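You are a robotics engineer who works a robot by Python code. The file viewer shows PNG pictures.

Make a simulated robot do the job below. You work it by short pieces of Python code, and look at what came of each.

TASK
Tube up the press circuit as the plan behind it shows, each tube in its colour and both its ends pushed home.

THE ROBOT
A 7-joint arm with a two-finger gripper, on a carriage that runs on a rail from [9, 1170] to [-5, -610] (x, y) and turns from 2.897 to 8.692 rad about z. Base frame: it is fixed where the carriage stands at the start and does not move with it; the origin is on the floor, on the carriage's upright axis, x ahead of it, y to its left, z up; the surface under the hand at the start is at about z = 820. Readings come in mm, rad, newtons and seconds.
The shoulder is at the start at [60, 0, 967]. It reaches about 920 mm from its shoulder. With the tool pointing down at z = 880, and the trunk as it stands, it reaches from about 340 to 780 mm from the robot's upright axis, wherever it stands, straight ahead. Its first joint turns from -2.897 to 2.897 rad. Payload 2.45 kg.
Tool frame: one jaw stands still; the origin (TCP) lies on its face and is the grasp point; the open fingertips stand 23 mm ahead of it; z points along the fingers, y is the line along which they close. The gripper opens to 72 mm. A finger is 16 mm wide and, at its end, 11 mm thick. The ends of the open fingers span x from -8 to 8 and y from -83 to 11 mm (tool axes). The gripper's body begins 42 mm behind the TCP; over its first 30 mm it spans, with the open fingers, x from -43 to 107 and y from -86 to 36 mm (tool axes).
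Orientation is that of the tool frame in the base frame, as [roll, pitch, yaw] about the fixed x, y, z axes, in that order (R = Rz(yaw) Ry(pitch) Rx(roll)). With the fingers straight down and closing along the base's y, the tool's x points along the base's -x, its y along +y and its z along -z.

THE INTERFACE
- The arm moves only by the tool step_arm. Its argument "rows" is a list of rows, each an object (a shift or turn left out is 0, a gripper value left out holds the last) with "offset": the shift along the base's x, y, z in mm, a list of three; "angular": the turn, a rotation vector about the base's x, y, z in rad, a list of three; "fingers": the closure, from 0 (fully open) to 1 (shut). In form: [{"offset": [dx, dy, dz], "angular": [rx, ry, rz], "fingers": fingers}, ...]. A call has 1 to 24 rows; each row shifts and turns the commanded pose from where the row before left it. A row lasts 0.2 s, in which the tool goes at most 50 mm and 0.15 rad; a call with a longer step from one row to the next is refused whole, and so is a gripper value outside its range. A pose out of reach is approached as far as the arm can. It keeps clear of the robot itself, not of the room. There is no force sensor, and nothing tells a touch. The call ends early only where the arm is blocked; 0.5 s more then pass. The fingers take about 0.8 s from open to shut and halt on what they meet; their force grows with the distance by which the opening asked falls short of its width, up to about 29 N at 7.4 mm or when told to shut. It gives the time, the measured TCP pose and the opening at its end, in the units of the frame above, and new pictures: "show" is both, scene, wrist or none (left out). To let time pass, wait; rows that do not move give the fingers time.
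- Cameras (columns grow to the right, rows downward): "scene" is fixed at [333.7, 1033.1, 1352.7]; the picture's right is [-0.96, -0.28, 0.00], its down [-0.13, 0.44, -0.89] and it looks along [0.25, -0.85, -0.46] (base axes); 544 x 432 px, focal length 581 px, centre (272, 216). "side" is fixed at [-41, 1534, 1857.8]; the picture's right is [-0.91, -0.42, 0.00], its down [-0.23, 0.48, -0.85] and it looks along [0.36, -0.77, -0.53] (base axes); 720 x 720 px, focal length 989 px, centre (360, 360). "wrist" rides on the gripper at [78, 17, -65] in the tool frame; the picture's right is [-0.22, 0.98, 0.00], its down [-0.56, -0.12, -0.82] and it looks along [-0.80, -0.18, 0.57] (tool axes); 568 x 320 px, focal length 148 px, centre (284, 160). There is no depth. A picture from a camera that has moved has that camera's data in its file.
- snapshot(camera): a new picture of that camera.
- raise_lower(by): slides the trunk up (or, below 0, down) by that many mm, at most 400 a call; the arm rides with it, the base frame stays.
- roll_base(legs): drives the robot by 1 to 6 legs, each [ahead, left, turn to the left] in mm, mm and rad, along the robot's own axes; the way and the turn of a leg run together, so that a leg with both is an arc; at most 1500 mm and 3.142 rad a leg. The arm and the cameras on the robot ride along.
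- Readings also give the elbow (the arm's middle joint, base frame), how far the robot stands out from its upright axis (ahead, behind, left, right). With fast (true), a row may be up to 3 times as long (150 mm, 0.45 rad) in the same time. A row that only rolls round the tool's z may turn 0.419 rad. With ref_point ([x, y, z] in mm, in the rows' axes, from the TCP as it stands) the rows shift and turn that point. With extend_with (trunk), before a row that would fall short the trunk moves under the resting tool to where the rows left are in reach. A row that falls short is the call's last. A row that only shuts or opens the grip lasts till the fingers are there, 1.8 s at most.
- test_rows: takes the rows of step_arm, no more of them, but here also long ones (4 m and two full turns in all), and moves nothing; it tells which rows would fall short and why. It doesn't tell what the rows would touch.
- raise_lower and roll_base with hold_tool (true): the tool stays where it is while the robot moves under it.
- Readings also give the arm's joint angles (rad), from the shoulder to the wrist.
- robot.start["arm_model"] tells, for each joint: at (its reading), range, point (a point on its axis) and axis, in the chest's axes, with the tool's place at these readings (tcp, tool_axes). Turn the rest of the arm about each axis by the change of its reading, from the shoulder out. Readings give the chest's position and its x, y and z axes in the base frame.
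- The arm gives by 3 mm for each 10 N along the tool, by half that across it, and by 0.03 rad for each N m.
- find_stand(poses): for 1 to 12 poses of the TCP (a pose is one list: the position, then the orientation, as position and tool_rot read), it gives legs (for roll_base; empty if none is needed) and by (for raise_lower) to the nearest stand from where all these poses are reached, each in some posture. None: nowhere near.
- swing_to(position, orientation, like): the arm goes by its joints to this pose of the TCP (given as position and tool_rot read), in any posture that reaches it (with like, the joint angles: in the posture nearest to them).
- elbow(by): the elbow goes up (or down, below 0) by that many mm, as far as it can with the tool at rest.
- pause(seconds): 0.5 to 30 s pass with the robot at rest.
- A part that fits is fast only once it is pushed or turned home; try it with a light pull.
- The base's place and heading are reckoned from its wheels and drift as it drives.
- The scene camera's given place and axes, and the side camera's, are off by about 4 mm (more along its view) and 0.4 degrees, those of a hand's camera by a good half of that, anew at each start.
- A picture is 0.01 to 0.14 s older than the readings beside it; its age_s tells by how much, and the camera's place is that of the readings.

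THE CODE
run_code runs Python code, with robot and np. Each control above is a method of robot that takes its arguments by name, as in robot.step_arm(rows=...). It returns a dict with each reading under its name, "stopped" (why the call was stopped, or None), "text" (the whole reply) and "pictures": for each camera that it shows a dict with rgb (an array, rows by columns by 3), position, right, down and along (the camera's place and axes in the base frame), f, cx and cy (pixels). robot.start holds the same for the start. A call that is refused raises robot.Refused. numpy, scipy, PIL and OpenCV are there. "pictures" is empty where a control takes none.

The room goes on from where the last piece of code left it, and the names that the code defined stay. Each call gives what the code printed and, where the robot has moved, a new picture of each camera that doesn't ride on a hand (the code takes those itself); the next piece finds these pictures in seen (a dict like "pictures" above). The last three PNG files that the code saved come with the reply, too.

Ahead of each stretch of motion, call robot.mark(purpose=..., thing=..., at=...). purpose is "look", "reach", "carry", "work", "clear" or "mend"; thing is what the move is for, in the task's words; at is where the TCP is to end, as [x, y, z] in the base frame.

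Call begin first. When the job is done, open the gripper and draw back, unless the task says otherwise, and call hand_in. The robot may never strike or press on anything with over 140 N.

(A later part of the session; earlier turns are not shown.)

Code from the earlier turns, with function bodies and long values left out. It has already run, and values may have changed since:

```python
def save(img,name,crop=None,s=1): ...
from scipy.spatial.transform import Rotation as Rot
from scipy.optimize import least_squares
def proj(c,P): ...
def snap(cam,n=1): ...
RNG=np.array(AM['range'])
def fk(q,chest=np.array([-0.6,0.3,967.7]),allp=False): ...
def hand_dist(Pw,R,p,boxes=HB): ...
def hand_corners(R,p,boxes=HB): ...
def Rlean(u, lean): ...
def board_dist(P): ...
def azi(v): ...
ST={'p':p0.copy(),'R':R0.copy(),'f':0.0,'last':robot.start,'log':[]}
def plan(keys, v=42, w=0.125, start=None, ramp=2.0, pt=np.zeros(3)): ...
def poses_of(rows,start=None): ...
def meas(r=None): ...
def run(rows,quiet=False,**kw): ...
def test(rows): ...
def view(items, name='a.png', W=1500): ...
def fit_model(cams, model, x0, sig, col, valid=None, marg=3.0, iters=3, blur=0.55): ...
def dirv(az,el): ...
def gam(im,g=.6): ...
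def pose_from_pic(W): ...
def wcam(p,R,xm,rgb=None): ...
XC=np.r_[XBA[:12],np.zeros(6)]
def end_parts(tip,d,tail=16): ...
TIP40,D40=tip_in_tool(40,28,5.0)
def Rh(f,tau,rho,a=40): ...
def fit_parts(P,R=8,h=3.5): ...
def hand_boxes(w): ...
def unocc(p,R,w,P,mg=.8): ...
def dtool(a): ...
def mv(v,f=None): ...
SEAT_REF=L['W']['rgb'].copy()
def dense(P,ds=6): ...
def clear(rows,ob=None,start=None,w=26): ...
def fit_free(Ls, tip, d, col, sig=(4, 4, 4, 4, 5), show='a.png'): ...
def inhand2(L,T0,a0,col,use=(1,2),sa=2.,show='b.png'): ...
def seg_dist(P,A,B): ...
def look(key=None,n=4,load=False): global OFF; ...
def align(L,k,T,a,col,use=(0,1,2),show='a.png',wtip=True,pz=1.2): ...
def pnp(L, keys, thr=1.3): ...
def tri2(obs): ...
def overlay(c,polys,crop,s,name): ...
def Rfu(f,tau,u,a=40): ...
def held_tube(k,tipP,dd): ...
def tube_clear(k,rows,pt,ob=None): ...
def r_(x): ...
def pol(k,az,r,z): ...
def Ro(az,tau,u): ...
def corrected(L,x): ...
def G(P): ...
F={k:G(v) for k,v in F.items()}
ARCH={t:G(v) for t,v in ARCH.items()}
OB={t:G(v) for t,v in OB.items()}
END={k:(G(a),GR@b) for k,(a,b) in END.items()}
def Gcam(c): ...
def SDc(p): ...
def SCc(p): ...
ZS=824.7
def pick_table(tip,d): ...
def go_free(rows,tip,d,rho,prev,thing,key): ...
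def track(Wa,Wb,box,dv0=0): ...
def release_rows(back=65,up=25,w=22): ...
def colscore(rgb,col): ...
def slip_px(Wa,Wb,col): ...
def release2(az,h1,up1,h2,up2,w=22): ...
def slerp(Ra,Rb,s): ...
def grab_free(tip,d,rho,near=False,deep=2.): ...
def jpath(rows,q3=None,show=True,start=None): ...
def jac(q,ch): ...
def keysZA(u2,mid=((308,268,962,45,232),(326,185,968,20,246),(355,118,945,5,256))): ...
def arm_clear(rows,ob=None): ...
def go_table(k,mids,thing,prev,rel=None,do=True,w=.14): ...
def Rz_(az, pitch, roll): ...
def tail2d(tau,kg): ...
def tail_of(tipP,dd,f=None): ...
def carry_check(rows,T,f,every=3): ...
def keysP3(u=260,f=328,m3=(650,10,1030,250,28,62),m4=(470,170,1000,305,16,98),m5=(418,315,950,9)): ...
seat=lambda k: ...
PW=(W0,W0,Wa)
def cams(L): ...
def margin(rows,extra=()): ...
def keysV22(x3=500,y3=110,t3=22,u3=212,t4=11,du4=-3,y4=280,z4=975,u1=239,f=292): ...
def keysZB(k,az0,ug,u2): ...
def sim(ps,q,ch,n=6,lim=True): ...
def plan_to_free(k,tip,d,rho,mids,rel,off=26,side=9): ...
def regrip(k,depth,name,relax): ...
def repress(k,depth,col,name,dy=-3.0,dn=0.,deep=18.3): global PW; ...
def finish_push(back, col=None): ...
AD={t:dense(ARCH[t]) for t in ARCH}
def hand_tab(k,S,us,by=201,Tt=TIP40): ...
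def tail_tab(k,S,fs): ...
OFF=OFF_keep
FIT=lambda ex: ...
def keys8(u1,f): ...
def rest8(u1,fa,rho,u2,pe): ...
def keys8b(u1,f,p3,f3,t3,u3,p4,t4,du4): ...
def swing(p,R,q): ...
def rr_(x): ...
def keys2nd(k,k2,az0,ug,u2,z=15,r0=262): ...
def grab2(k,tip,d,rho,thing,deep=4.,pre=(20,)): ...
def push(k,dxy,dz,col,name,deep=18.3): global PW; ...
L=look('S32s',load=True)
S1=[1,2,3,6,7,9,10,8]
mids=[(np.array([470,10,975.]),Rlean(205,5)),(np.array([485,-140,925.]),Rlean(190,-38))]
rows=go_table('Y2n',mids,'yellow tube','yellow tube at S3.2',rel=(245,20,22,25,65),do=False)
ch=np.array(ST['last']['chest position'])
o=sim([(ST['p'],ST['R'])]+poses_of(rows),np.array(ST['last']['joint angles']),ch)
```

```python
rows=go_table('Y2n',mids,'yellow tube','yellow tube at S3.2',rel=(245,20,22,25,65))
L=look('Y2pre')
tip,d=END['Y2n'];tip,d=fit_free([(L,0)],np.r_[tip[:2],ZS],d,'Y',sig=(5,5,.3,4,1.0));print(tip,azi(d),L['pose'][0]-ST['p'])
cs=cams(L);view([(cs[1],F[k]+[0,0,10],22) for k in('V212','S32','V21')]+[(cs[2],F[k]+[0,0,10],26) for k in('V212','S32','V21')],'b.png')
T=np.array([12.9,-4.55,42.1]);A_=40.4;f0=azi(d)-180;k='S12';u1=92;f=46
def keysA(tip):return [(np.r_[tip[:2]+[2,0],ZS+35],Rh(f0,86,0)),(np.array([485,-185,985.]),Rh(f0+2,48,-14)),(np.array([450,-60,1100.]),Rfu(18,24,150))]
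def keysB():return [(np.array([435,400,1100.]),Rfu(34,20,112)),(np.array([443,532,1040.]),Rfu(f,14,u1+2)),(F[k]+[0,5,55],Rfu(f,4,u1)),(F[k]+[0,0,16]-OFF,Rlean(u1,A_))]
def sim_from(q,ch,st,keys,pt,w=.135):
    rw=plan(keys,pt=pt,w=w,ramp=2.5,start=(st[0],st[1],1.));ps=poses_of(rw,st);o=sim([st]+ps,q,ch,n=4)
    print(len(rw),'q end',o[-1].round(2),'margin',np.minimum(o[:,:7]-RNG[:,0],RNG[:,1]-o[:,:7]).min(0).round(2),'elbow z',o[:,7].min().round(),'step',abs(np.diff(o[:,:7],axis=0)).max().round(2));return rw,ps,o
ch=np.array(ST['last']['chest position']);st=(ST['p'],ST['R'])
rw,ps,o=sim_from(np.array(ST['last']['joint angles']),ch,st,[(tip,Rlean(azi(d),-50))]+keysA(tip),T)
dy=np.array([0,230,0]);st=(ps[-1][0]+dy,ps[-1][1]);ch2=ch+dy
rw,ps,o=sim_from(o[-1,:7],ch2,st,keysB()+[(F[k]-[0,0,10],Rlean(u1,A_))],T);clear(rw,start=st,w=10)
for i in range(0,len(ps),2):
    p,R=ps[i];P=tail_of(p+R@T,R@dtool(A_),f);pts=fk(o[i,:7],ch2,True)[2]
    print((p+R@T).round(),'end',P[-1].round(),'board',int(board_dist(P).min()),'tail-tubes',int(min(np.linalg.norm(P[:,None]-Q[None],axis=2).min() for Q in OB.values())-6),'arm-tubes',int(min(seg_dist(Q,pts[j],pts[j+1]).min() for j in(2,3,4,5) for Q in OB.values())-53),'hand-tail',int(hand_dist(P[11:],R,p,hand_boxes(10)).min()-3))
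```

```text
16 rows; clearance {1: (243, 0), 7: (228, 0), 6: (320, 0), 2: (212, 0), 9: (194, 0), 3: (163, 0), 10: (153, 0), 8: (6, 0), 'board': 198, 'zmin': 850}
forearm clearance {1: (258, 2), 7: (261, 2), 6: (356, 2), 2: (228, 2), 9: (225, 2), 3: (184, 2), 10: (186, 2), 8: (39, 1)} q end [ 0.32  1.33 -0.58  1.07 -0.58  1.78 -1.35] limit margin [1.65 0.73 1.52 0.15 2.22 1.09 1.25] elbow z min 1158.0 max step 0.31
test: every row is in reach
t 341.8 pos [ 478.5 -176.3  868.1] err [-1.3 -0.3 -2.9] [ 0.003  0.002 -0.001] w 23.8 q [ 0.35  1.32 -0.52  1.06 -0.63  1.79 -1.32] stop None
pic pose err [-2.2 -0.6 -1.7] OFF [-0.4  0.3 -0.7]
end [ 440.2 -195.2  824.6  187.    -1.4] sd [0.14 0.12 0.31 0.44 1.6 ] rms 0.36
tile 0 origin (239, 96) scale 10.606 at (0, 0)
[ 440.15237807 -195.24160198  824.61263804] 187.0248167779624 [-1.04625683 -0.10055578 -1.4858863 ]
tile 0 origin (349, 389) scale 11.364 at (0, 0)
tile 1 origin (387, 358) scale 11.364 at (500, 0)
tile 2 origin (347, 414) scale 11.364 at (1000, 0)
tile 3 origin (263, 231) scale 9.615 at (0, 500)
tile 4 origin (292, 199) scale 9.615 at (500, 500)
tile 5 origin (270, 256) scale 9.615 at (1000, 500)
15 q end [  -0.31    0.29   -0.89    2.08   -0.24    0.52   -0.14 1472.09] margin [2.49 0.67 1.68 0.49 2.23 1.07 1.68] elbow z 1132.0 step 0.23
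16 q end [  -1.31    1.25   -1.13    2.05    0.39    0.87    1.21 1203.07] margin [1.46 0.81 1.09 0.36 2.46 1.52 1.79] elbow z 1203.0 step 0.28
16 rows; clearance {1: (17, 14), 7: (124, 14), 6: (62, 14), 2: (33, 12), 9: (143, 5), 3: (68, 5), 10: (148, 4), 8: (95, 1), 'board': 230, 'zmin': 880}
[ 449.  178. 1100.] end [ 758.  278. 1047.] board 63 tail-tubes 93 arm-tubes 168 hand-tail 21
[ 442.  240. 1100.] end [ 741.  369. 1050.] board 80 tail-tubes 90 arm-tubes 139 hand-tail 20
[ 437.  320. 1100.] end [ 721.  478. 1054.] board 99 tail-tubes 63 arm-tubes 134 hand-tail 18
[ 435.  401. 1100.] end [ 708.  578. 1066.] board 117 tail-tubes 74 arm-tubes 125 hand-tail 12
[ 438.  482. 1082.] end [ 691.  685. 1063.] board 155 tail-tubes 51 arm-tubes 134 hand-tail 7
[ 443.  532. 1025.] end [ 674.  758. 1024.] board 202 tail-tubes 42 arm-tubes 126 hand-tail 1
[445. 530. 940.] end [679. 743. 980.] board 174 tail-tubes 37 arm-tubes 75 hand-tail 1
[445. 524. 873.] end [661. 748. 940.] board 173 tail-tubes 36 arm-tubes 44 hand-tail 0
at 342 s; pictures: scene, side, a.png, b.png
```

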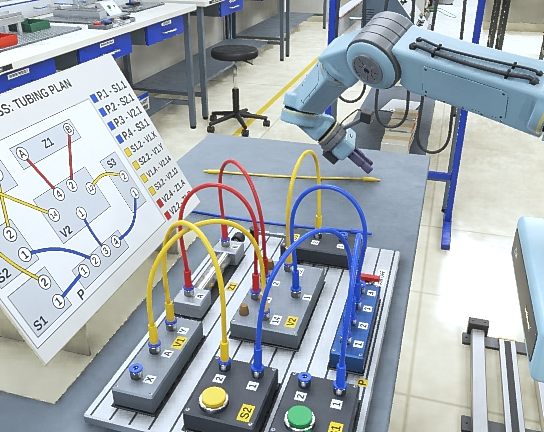

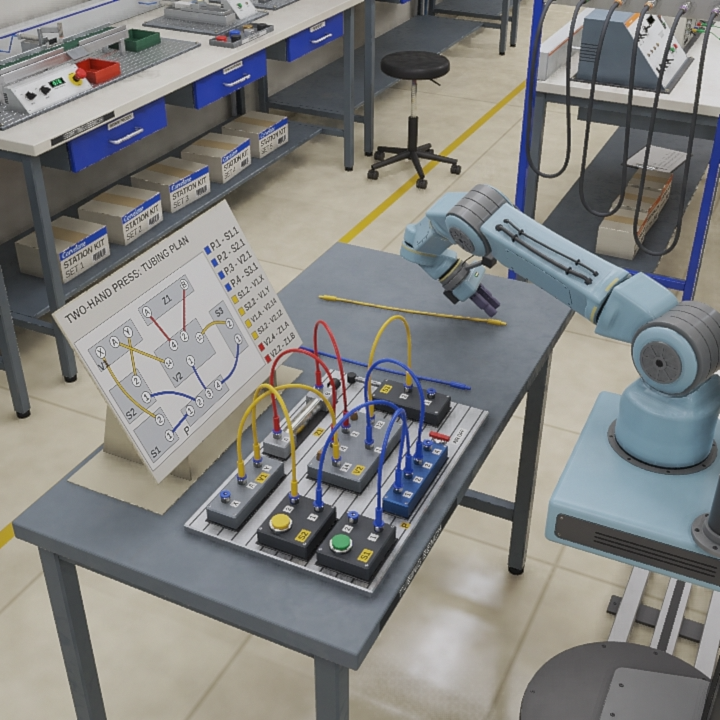

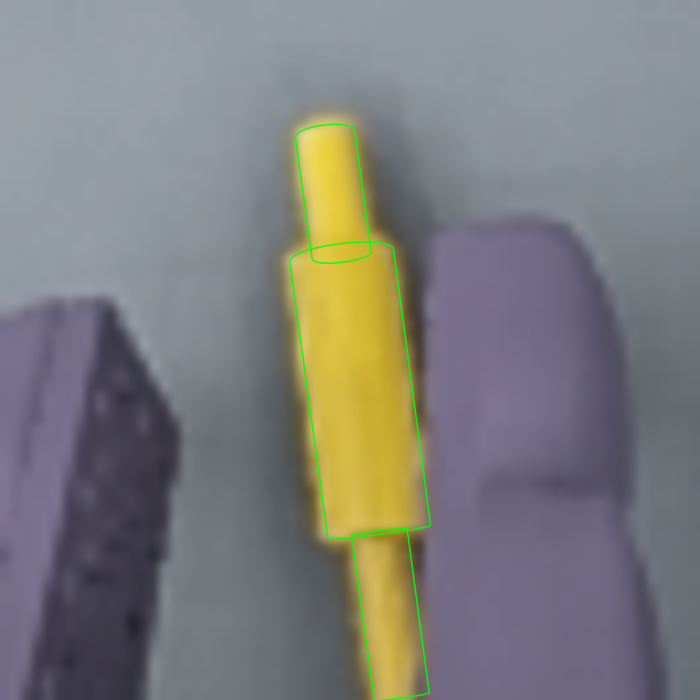

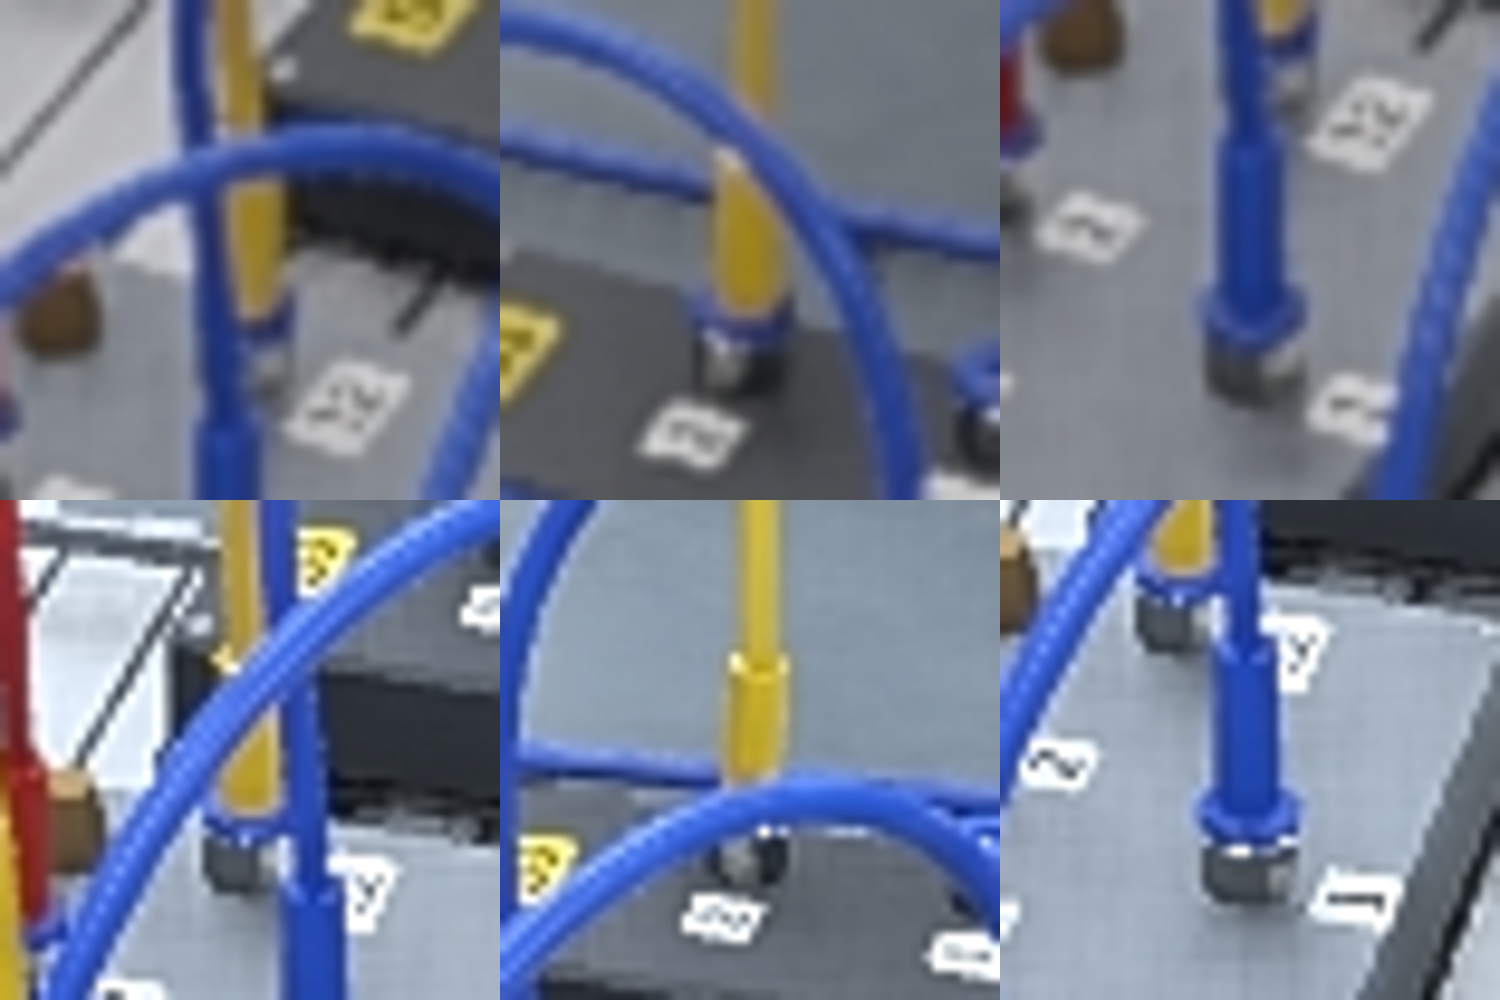

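```python
robot.mark(purpose='reach',thing='yellow tube',at=list(map(float,tip-Rlean(azi(d),-50)@TIP40)))
OFF_keep=OFF.copy();OFF=L['pose'][0]-ST['p']
Rg=pick_table(tip,d);OFF=OFF_keep
def keysA(tip):return [(np.r_[tip[:2]+[2,0],ZS+35],Rh(f0,86,0)),(np.array([485,-185,985.]),Rh(f0+2,48,-14)),(np.array([438,-60,1100.]),Rfu(22,22,148))]
rows=plan(keysA(tip),pt=T,w=.135,ramp=2.5);clear(rows,w=10);arm_clear(rows)
if 'every' in test(rows):
    robot.mark(purpose='carry',thing='yellow tube to S1.2',at=list(map(float,F[k]+[0,0,13]-Rlean(u1,A_)@T)))
    run(rows)
    p,R=ST['p'],ST['R'];rr=[mv([0,23,0])]*10;clear(rr,w=10)
    print([ (int(board_dist(tail_of(p+R@T+[0,s,0],R@dtool(A_))).min()),int(min(np.linalg.norm(tail_of(p+R@T+[0,s,0],R@dtool(A_))[:,None]-Q[None],axis=2).min() for Q in OB.values()))) for s in(0,80,160,230)])
    print(ST['last']['robot x, y, heading'])
```

```text
t 343.5 pos [ 481.7 -185.6  840.2] err [ 1.1 -1.4 -1.5] [ 0.003  0.003 -0.004] w 9.2 q [ 0.38  1.39 -0.52  0.97 -0.63  1.81 -1.32] stop None
14 rows; clearance {1: (401, 13), 7: (438, 13), 6: (499, 13), 2: (387, 13), 9: (394, 13), 3: (323, 13), 10: (338, 13), 8: (234, 13), 'board': 260, 'zmin': 823}
forearm clearance {1: (365, 0), 7: (376, 0), 6: (444, 0), 2: (346, 0), 9: (329, 0), 3: (277, 0), 10: (264, 0), 8: (157, 0)} q end [-0.41  0.27 -0.99  2.14 -0.26  0.43 -0.05] limit margin [2.46 0.7  1.57 0.42 2.24 1.08 1.69] elbow z min 1141.0 max step 0.26
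test: every row is in reach
t 346.8 pos [ 441.1  -40.6 1139.8] err [ 0.7  0.6 -0.2] [0.001 0.002 0.005] w 9.0 q [-0.32  0.25 -0.89  2.14 -0.35  0.44  0.04] stop None
10 rows; clearance {1: (200, 9), 7: (265, 9), 6: (321, 9), 2: (200, 9), 9: (228, 9), 3: (144, 9), 10: (190, 9), 8: (105, 9), 'board': 360, 'zmin': 1113}
[(113, 221), (82, 158), (82, 114), (82, 100)]
[-0.1, 201.4, 0.007]
at 347 s; pictures: scene, side
```

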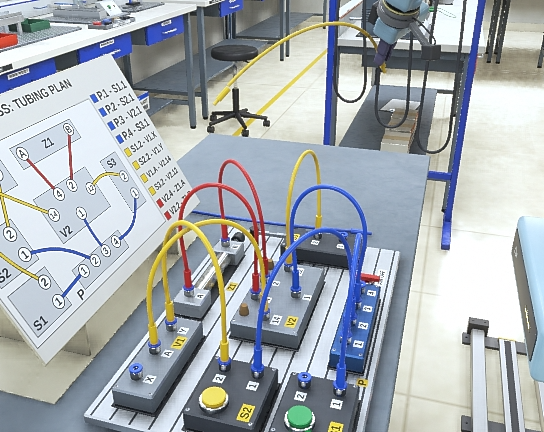

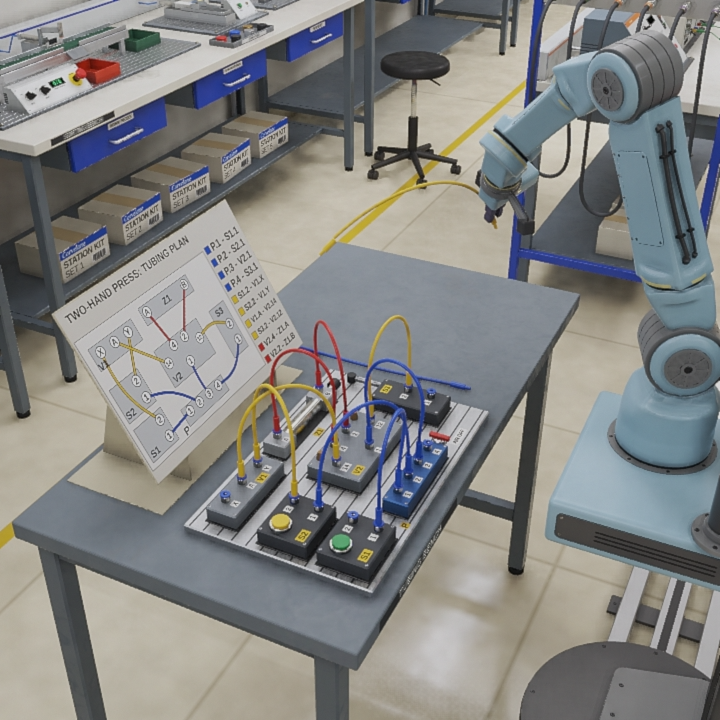

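```python
L=look('Y2up',n=2);cs=cams(L)
Pe=tri2([(cs[1],np.array([322.,256])),(cs[2],np.array([215.,104]))]);print('board',board_dist((Pe+[0,200,0])[None]),'az',azi(Pe-ST['p']-ST['R']@T))
assert board_dist((Pe+[0,200,0])[None])[0]>35
b0=np.array(ST['last']['robot x, y, heading']);p0,R0=ST['p'].copy(),ST['R'].copy()
r=robot.roll_base(legs=[[0,230,0]]);ST['last']=r;b1=np.array(r['robot x, y, heading']);print(r['text'])
Rz=Rot.from_euler('z',b1[2]-b0[2]).as_matrix();ST['p']=np.r_[b1[:2],0]+Rz@(p0-np.r_[b0[:2],0]);ST['R']=Rz@R0
pm,Rm=meas();print('err',(pm-ST['p']).round(1),Rot.from_matrix(Rm@ST['R'].T).as_rotvec().round(3))
```

```text
pic pose err [ 1.6 -0.5 -0.7] OFF [-0.1  0.2 -0.7]
tri [ 704.6  121.8 1066.7] [-1.  -0.5  1.   0.4]
board [120.45451214] az 34.28969683228866
time_s: 352.0
position: [444.0, 185.3, 1139.2]
tool_rot: [-2.8, 0.437, 2.775]
width: 9.0
joint angles: [-0.318, 0.248, -0.892, 2.143, -0.353, 0.436, 0.033]
elbow: [189.7, 437.8, 1476.4]
trunk travel left (down, up): [-574.0, 16.0]
robot x, y, heading: [5.3, 427.2, 0.011]
stands out: [471.0, 228.0, 954.0, 1249.0]
chest position: [4.3, 426.9, 1090.1]
chest axes: [[1.0, 0.0057, 0.0001], [-0.0057, 1.0, 0.0001], [-0.0001, -0.0001, 1.0]]
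err [-2.7 -1.1 -0.8] [0.002 0.004 0.001]
at 352 s; pictures: scene, side
```

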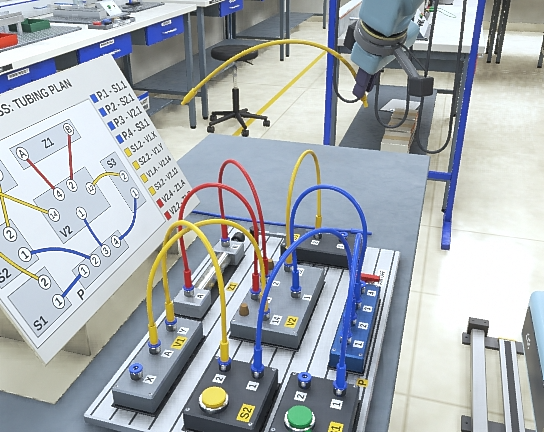

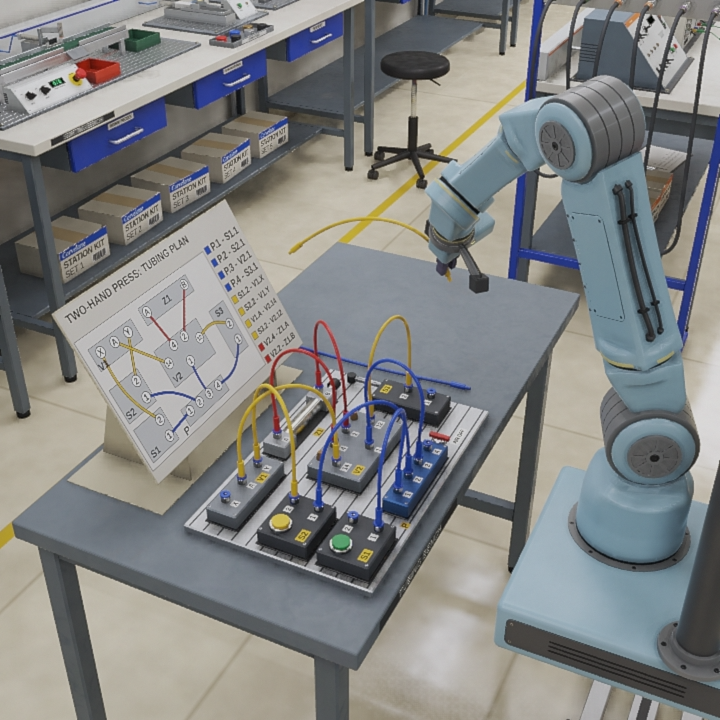

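```python
ST['p']=p0+[2.6,225.7,0];ST['R']=R0.copy()
L=look('base2');c=cams(L)[0]
vis=[j for j in F if (F[j]-c['position'])@c['along']>40 and 8<proj(c,F[j])[0][0]<560 and 8<proj(c,F[j])[0][1]<312];print(vis)
overlay(dict(c,rgb=gam(c['rgb'])),[np.array([F[j] for j in vis])],(0,0,568,320),2.6,'a.png')
p,R=L['pose'];cs=cams(L)
print(fit_model([cs[2]],lambda x,j:end_parts(p+R@T+x[0]*cs[2]['right']+x[1]*cs[2]['down'],R@dtool(A_)),[0,0],(4,4),'Y',unocc(p,R,9.,p+R@T)))
print(fit_model([cs[1]],lambda x,j:end_parts(p+R@T+x[0]*cs[1]['right']+x[1]*cs[1]['down'],R@dtool(A_)),[0,0],(4,4),'Y',unocc(p,R,9.,p+R@T)))
view([(cc,p+R@T,25,end_parts(p+R@T,R@dtool(A_))) for cc in cs],'b.png')
```

```text
pic pose err [ 1.3  1.6 -0.4] OFF [-0.1  0.3 -0.9]
['ZB']
(array([-0.05931741,  1.43494787]), array([0.18690026, 0.27628396]), np.float64(0.7565192780694524))
(array([-0.85090354,  0.59571506]), array([0.20569058, 0.30953176]), np.float64(0.3301787636354733))
tile 0 origin (247, 73) scale 10.0 at (0, 0)
tile 1 origin (426, 255) scale 10.0 at (500, 0)
tile 2 origin (342, 81) scale 10.0 at (1000, 0)
at 356 s; pictures: a.png, b.png
```

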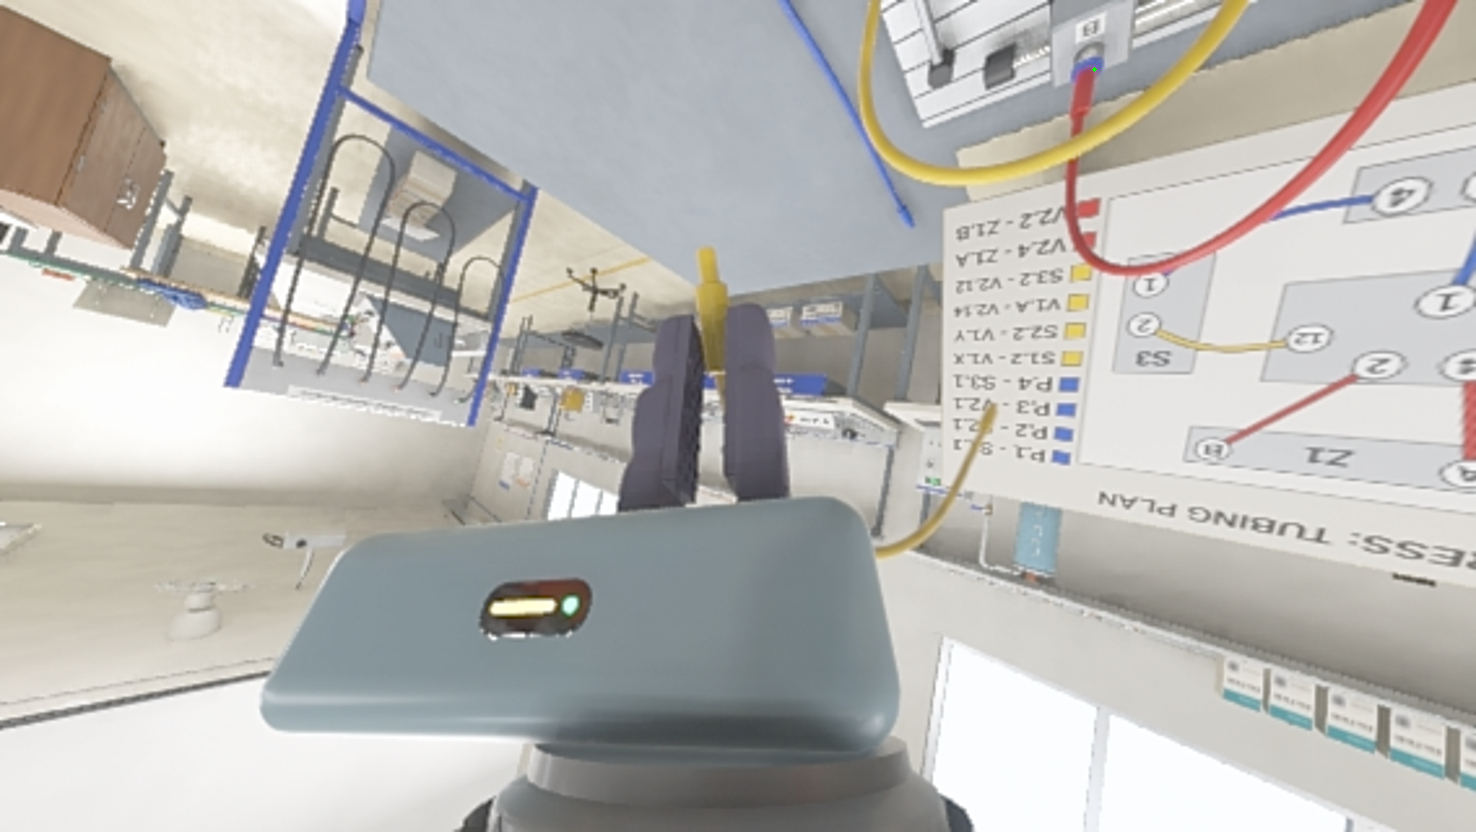

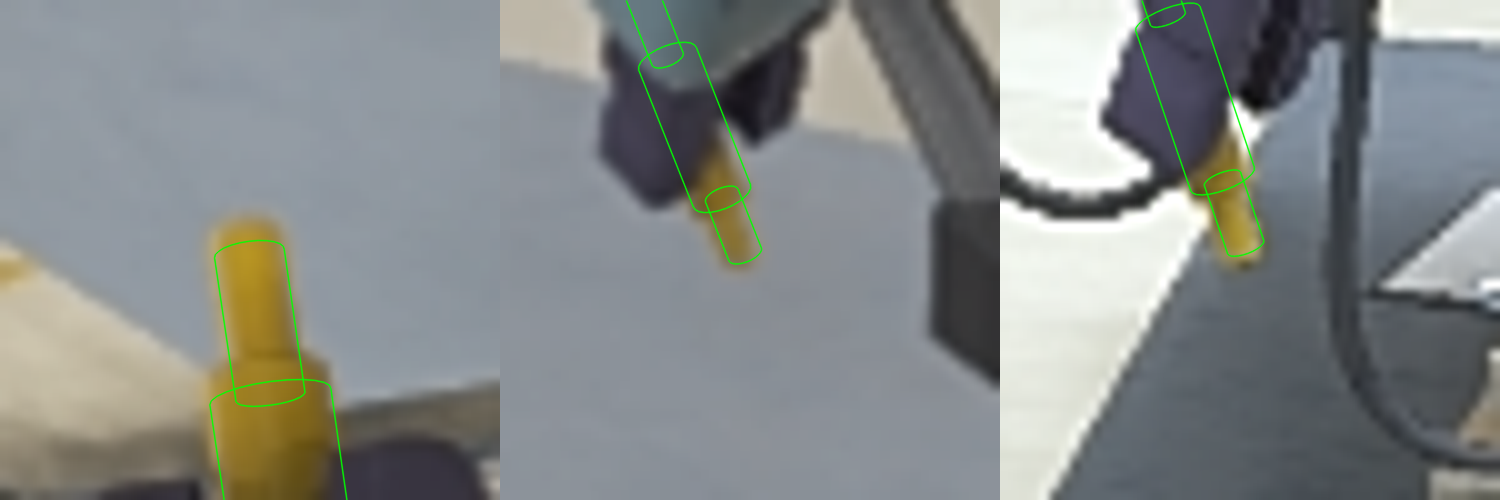

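```python
T,nn=inhand2(L,T,A_,'Y',use=(),show=None);f=34;u1=90
keys=[(np.array([435,400,1095.]),Rfu(27,20,112)),(np.array([444,534,1035.]),Rfu(f,14,u1+2)),(F[k]+[1,6,65],Rfu(f,5,u1)),(F[k]+[0,0,17]-OFF,Rlean(u1,A_))]
rows=plan(keys,pt=T,w=.135,ramp=2.5);clear(rows,w=10);arm_clear(rows+[mv([0,0,-9])]*3);carry_check(rows,T,f+10,every=2)
p,R=poses_of(rows)[-1];print('button',hand_dist(np.array([[430,588,868.]])+np.array([dirv(a,0)*18 for a in range(0,360,45)]),R,p-[0,0,29],hand_boxes(10)).min())
if 'every' in test(rows):
    run(rows);L=look('S12h');save(gam(L['W']['rgb']),'b.png',s=2)
    T1,nn=inhand2(L,T,A_,'Y',use=(),show=None)
    x=pnp(L,['S12','S11','S21','S22','V1X','P1','V214'],thr=2.5)
    D=align(L,k,T1,A_,'Y',use=(0,))
    p,R=corrected(L,x)['pose'];print('pnp only',(F[k]-p-R@T1).round(2))
```

```text
wrist tip px [271.37  96.35] [-0.47 -1.62] 0.37
wrist only: along, depth [1.35 0.78] [14.37 -4.55 42.63]
16 rows; clearance {1: (18, 15), 7: (123, 15), 6: (62, 15), 2: (31, 12), 9: (141, 6), 3: (67, 5), 10: (149, 4), 8: (99, 2), 'board': 239, 'zmin': 910}
forearm clearance {1: (53, 18), 7: (155, 15), 6: (86, 18), 2: (65, 18), 9: (196, 4), 3: (141, 3), 10: (213, 3), 8: (180, 0)} q end [-1.27  1.18 -1.06  2.04  0.27  0.85  1.37] limit margin [1.51 0.88 1.19 0.34 2.32 1.45 1.63] elbow z min 1228.0 max step 0.25
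1 tip [ 438.  196. 1099.] end [ 739.  319. 1053.] hand 10 arm 54 board 83 tubes 95 [-0.6   0.27 -1.09  2.19 -0.49  0.46  0.3 ]
3 tip [ 436.  272. 1098.] end [ 732.  407. 1052.] hand 10 arm 50 board 89 tubes 78 [-1.02  0.43 -1.34  2.22 -0.53  0.59  0.64]
5 tip [ 435.  349. 1097.] end [ 728.  490. 1055.] hand 9 arm 45 board 94 tubes 53 [-1.22  0.59 -1.38  2.17 -0.47  0.82  0.81]
7 tip [ 436.  427. 1092.] end [ 727.  569. 1062.] hand 9 arm 39 board 98 tubes 66 [-1.32  0.73 -1.36  2.06 -0.41  1.09  0.92]
9 tip [ 440.  501. 1068.] end [ 724.  657. 1051.] hand 9 arm 31 board 111 tubes 46 [-1.35  0.88 -1.3   1.93 -0.35  1.33  1.03]
11 tip [ 445.  533. 1004.] end [ 715.  708. 1010.] hand 5 arm 20 board 136 tubes 41 [-1.33  1.02 -1.23  1.9  -0.19  1.33  1.19]
13 tip [446. 529. 924.] end [720. 684. 973.] hand 5 arm 23 board 103 tubes 37 [-1.31  1.1  -1.15  2.    0.09  1.03  1.32]
15 tip [445. 524. 893.] end [669. 740. 960.] hand 0 arm 8 board 170 tubes 36 [-1.29  1.13 -1.1   2.05  0.21  0.89  1.35]
15 tip [445. 524. 893.] end [669. 740. 960.] hand 0 arm 8 board 170 tubes 36 [-1.29  1.13 -1.1   2.05  0.21  0.89  1.35]
button 38.900648001360416
test: every row is in reach
t 361.7 pos [452.3 542.2 933.5] err [ 2.8  1.7 -1.2] [ 0.002 -0.     0.003] w 9.0 q [-1.22  1.04 -0.98  2.04  0.04  0.84  1.55] stop None
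pic pose err [ 4.4  0.1 -0.4] OFF [ 0.5  0.4 -0.9]
wrist tip px [271.42  95.86] [-0.03 -0.38] 0.43
wrist only: along, depth [ 0.4 -0.1] [14.56 -4.55 43.  ]
pnp ['S12', 'S21', 'P1', 'V214'] hand shift [ 1.23  3.44 -0.05] [-0.007  -0.0027 -0.0017] sd [0.24 0.54 0.31] res [ 0.5  0.2 -0.3 -0.6 -0.5 -0.2  0.4  1.2]
cam 0 cap shift [-0.8   1.44] 1.2 tip shift [0.01 0.  ] [0.06 0.12] 0.43
correction [-0.98  0.1   1.19] sd [0.33 1.14 0.64] res [-0.1  0.1] tip->hole [ -3.16  -0.22 -15.38]
tile 0 origin (237, 56) scale 11.667 at (0, 0)
pnp only [ -3.5   -3.46 -16.63]
at 363 s; pictures: scene, side, b.png, a.png
```

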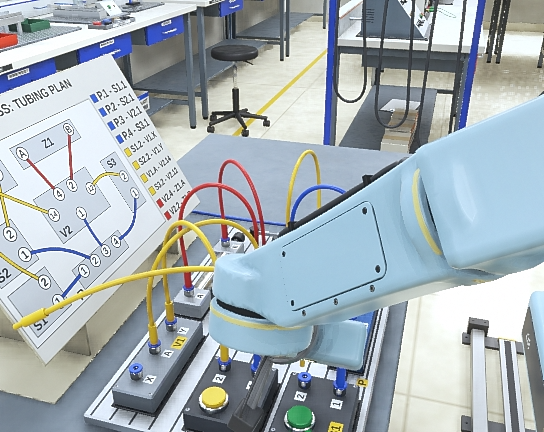

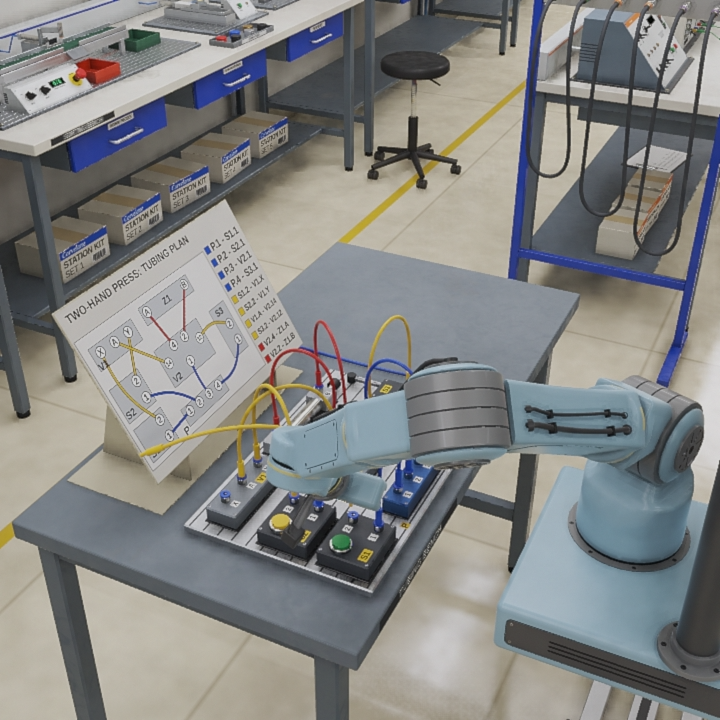

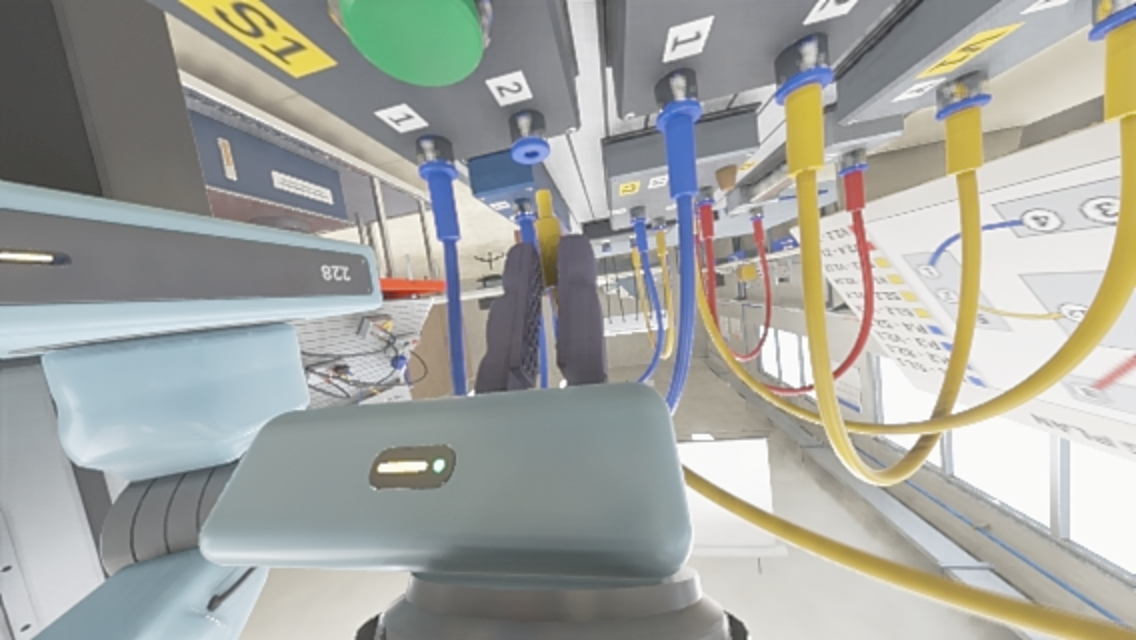

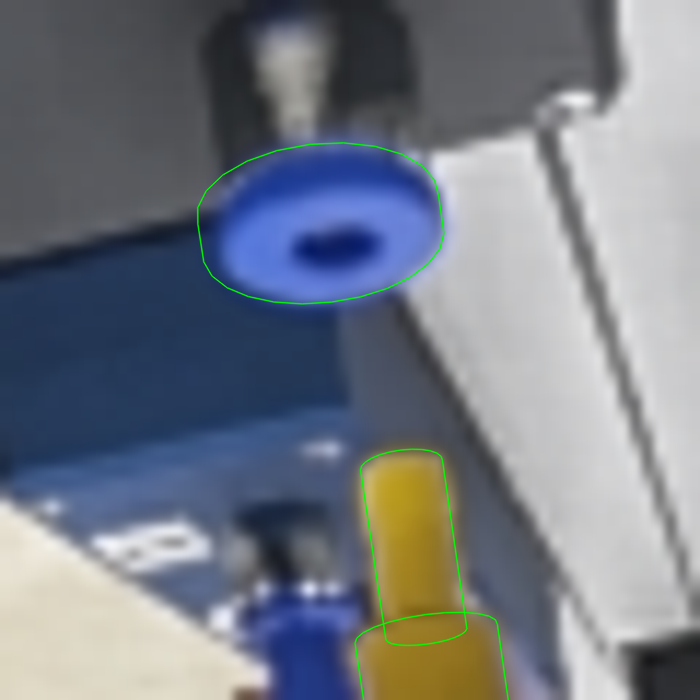

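```python
p,R=L['pose'];t_=p+R@T1;cs=cams(L)
view([(cs[0],F[k]+[0,0,0],14,[],[F[k]]),(cs[2],F[k]+[0,0,8],16,[],[F[k],t_]),(cs[1],F[k]+[0,0,8],16,[],[F[k],t_])],'a.png')
view([(cs[0],F[j],h,fit_parts(F[j],8.3,2.5),[F[j]]) for j,h in(('S11',16),('S21',18),('S22',22),('V1Y',20),('V1A',22),('ZA',12))],'b.png')
```

```text
tile 0 origin (252, 61) scale 17.857 at (0, 0)
tile 1 origin (289, 356) scale 15.625 at (500, 0)
tile 2 origin (337, 495) scale 15.625 at (1000, 0)
tile 0 origin (203, 71) scale 15.625 at (0, 0)
tile 1 origin (324, 39) scale 13.889 at (500, 0)
tile 2 origin (384, 20) scale 11.364 at (1000, 0)
tile 3 origin (467, 32) scale 12.5 at (0, 500)
tile 4 origin (560, -18) scale 11.364 at (500, 500)
tile 5 origin (418, 73) scale 20.833 at (1000, 500)
at 363 s; pictures: a.png, b.png
```

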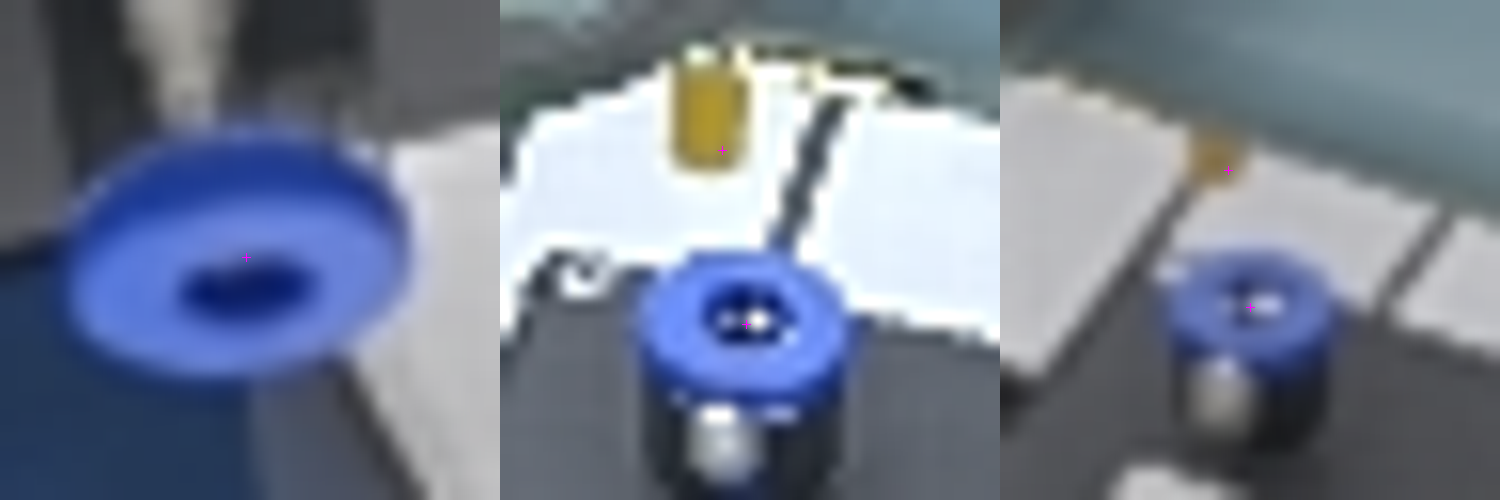

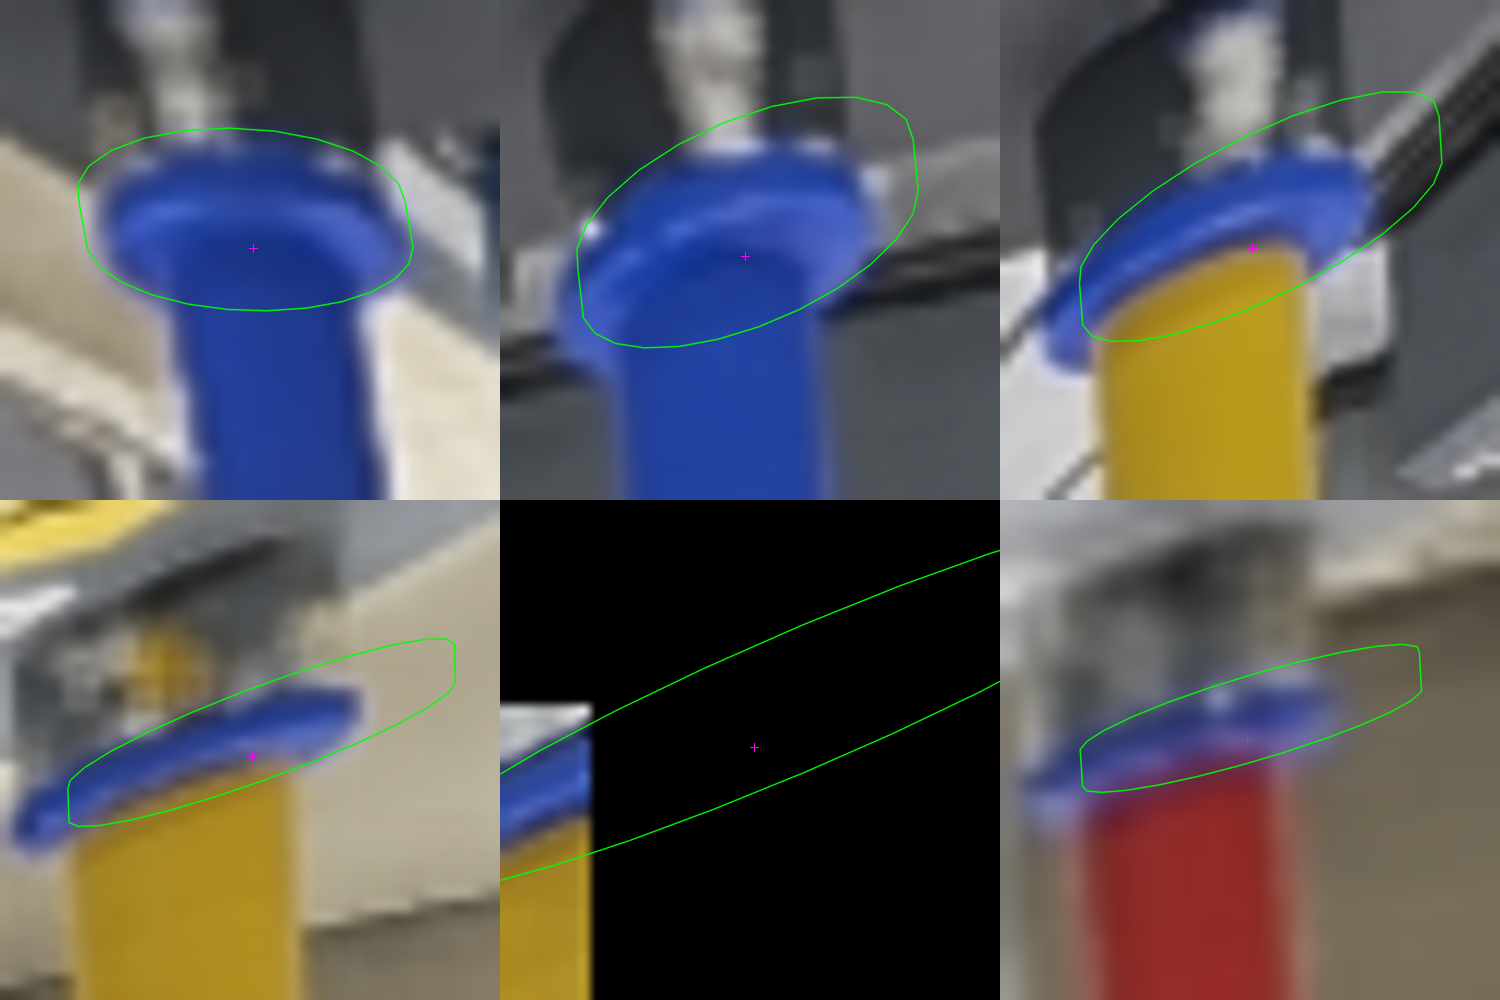

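```python
c=cs[0]
obs={'S12':np.array([265.6,76.9])}
for j,dv,s in(('S11',(10,10),15.625),('S21',(-33,37),13.889),('S22',(-53,42),11.364),('V1Y',(-75,35),12.5),('ZA',(-68,33),20.833)):obs[j]=proj(c,F[j])[0]+np.array(dv)/s
def r1_(x):
    cc=wcam(p+x[:3],Rot.from_rotvec(x[3:]).as_matrix()@R,XC[12:18]);return np.r_[np.concatenate([(proj(cc,F[j])[0]-uv)/.4 for j,uv in obs.items()]),x[:3]/3,x[3:]/.004]
s=least_squares(r1_,np.zeros(6));x=s.x;print('hand shift',x.round(3),(s.fun[:-6]*.4).round(1));pc,Rc=corrected(L,x)['pose'];print('pnp',(F[k]-pc-Rc@T1).round(2))
def rel(cc,a,b):return proj(cc,a)[0]-proj(cc,b)[0]
def r2_(e):
    # e: hand shift, then depth of the sleeve along the wrist ray
    cc=wcam(p+e[:3],R,XC[12:18]);rv=(t_-c['position']);t2=t_+e[:3]+rv/np.linalg.norm(rv)*e[3]
    return np.r_[(proj(cc,F[k])[0]-obs['S12'])/.3,(rel(cs[2],t2,F[k])-np.array([-36,-171])/15.625)/.3,(rel(cs[1],t2,F[k])-np.array([-34,-136])/15.625)/.35,e[3]/1.2,e[:3]/4]
s=least_squares(r2_,np.zeros(4));rv=(t_-c['position']);print('3 views',s.x.round(2),s.fun.round(1),(F[k]-t_-s.x[:3]-rv/np.linalg.norm(rv)*s.x[3]).round(2))
```

```text
hand shift [1.197 2.933 0.313 0.    0.003 0.003] [-0.1  0.   0.1  0.3 -0.  -0.1 -0.  -0.2 -0.   0.2  0.1 -0.1]
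pnp [ -3.3   -3.25 -16.89]
3 views [ 0.79  1.13 -0.31  0.64] [-0.9 -0.7  0.3  1.2  0.6  0.8  0.5  0.2  0.3 -0.1] [ -2.85  -0.86 -16.06]
at 363 s; pictures: none, as the robot has not moved
```

```python
T=T1.copy()
push('S12',(-3.05,-2.3),16.5,'Y','yellow tube in S1.2',deep=18.)
L=look('S12s',load=True);cs=cams(L)
view([(cs[0],np.array([272.,112]),30),(cs[1],np.array([160.,460]),30),(cs[2],np.array([35.,335]),35)],'a.png')
```

```text
t 365.0 pos [448.3 539.6 917.7] err [1.9 1.4 6.5] [-0.009  0.002  0.004] w 9.2 q [-1.21  1.08 -0.96  2.05  0.07  0.8   1.57] stop None
depth after 7 mm: -0.1
Traceback (most recent call last):
  File "code186", line 2, in <module>
    push('S12',(-3.05,-2.3),16.5,'Y','yellow tube in S1.2',deep=18.)
    ~~~~^^^^^^^^^^^^^^^^^^^^^^^^^^^^^^^^^^^^^^^^^^^^^^^^^^^^^^^^^^^^
  File "code176", line 9, in push
    save(gam(W['rgb'])[70:155,240:310],'b.png',s=8);raise RuntimeError('did not enter')
                                                    ^^^^^^^^^^^^^^^^^^^^^^^^^^^^^^^^^^^
RuntimeError: did not enter
at 365 s; pictures: scene, side, b.png
```

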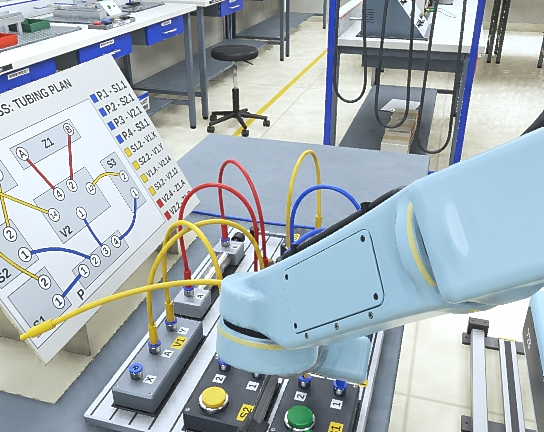

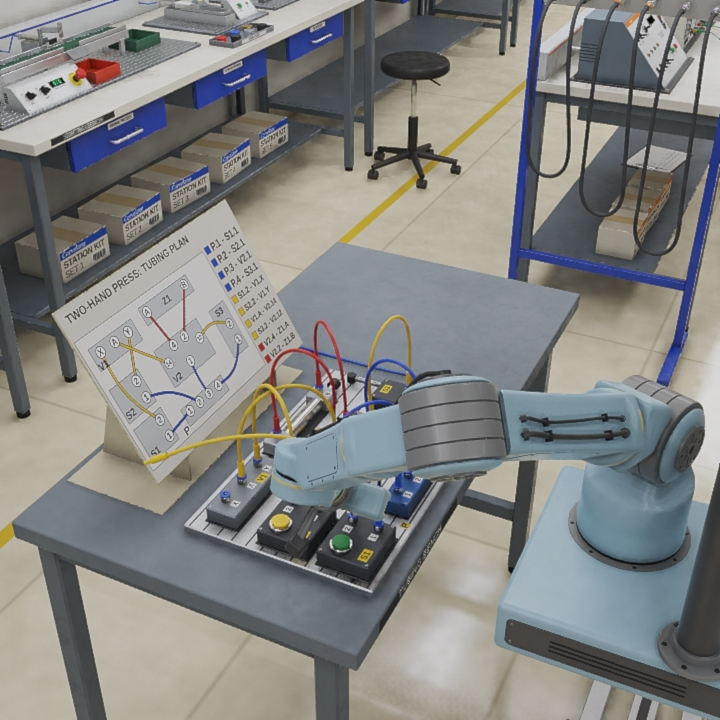

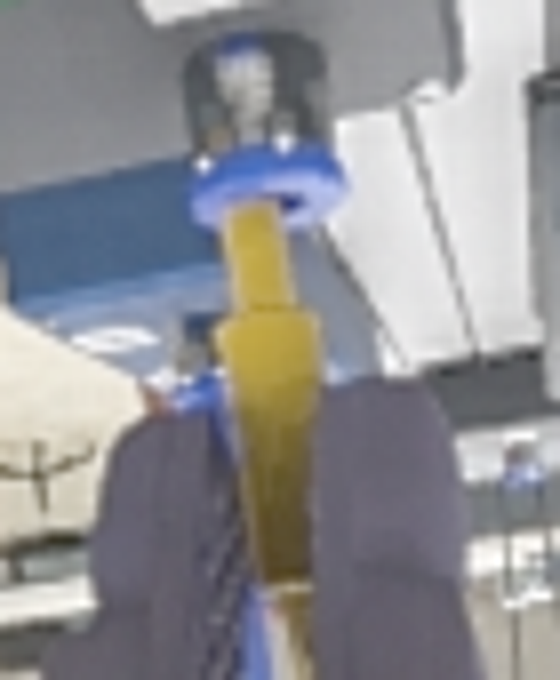

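```python
robot.mark(purpose='mend',thing='centre yellow tube on S1.2',at=list(map(float,ST['p']+[2,0,10.5])))
run([mv([0,0,5]),mv([0,0,5.5])]);L=look('S12h2')
p,R=L['pose'];cs=cams(L);T1,nn=inhand2(L,T,A_,'Y',use=(),show=None);t_=p+R@T1;print((F[k]-t_).round(2))
view([(cs[0],F[k]+[0,0,2],14,[],[F[k],t_]),(cs[2],F[k]+[0,0,4],16,[],[F[k],t_]),(cs[1],F[k]+[0,0,4],16,[],[F[k],t_])],'a.png')
view([(cs[0],F[j],h,fit_parts(F[j],8.3,2.5),[F[j]]) for j,h in(('S11',16),('S21',18),('S22',22),('V1Y',20),('S12',16),('ZA',12))],'b.png')
```

```text
t 366.0 pos [447.9 538.7 921.5] err [ 1.5  0.5 -0.2] [0.001 0.001 0.   ] w 9.2 q [-1.21  1.06 -0.96  2.06  0.07  0.8   1.56] stop None
pic pose err [ 1.7 -0.9 -0.9] OFF [ 0.7  0.1 -0.8]
wrist tip px [271.26  96.32] [-0.02  0.35] 0.5
wrist only: along, depth [-0.41  0.25] [14.48 -4.65 42.52]
[ 1.95  2.45 -4.18]
tile 0 origin (258, 78) scale 17.857 at (0, 0)
tile 1 origin (289, 358) scale 15.625 at (500, 0)
tile 2 origin (337, 497) scale 15.625 at (1000, 0)
tile 0 origin (208, 84) scale 15.625 at (0, 0)
tile 1 origin (332, 54) scale 13.889 at (500, 0)
tile 2 origin (396, 35) scale 11.364 at (1000, 0)
tile 3 origin (477, 44) scale 12.5 at (0, 500)
tile 4 origin (256, 73) scale 15.625 at (500, 500)
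tile 5 origin (424, 80) scale 20.833 at (1000, 500)
at 366 s; pictures: scene, side, a.png, b.png
```

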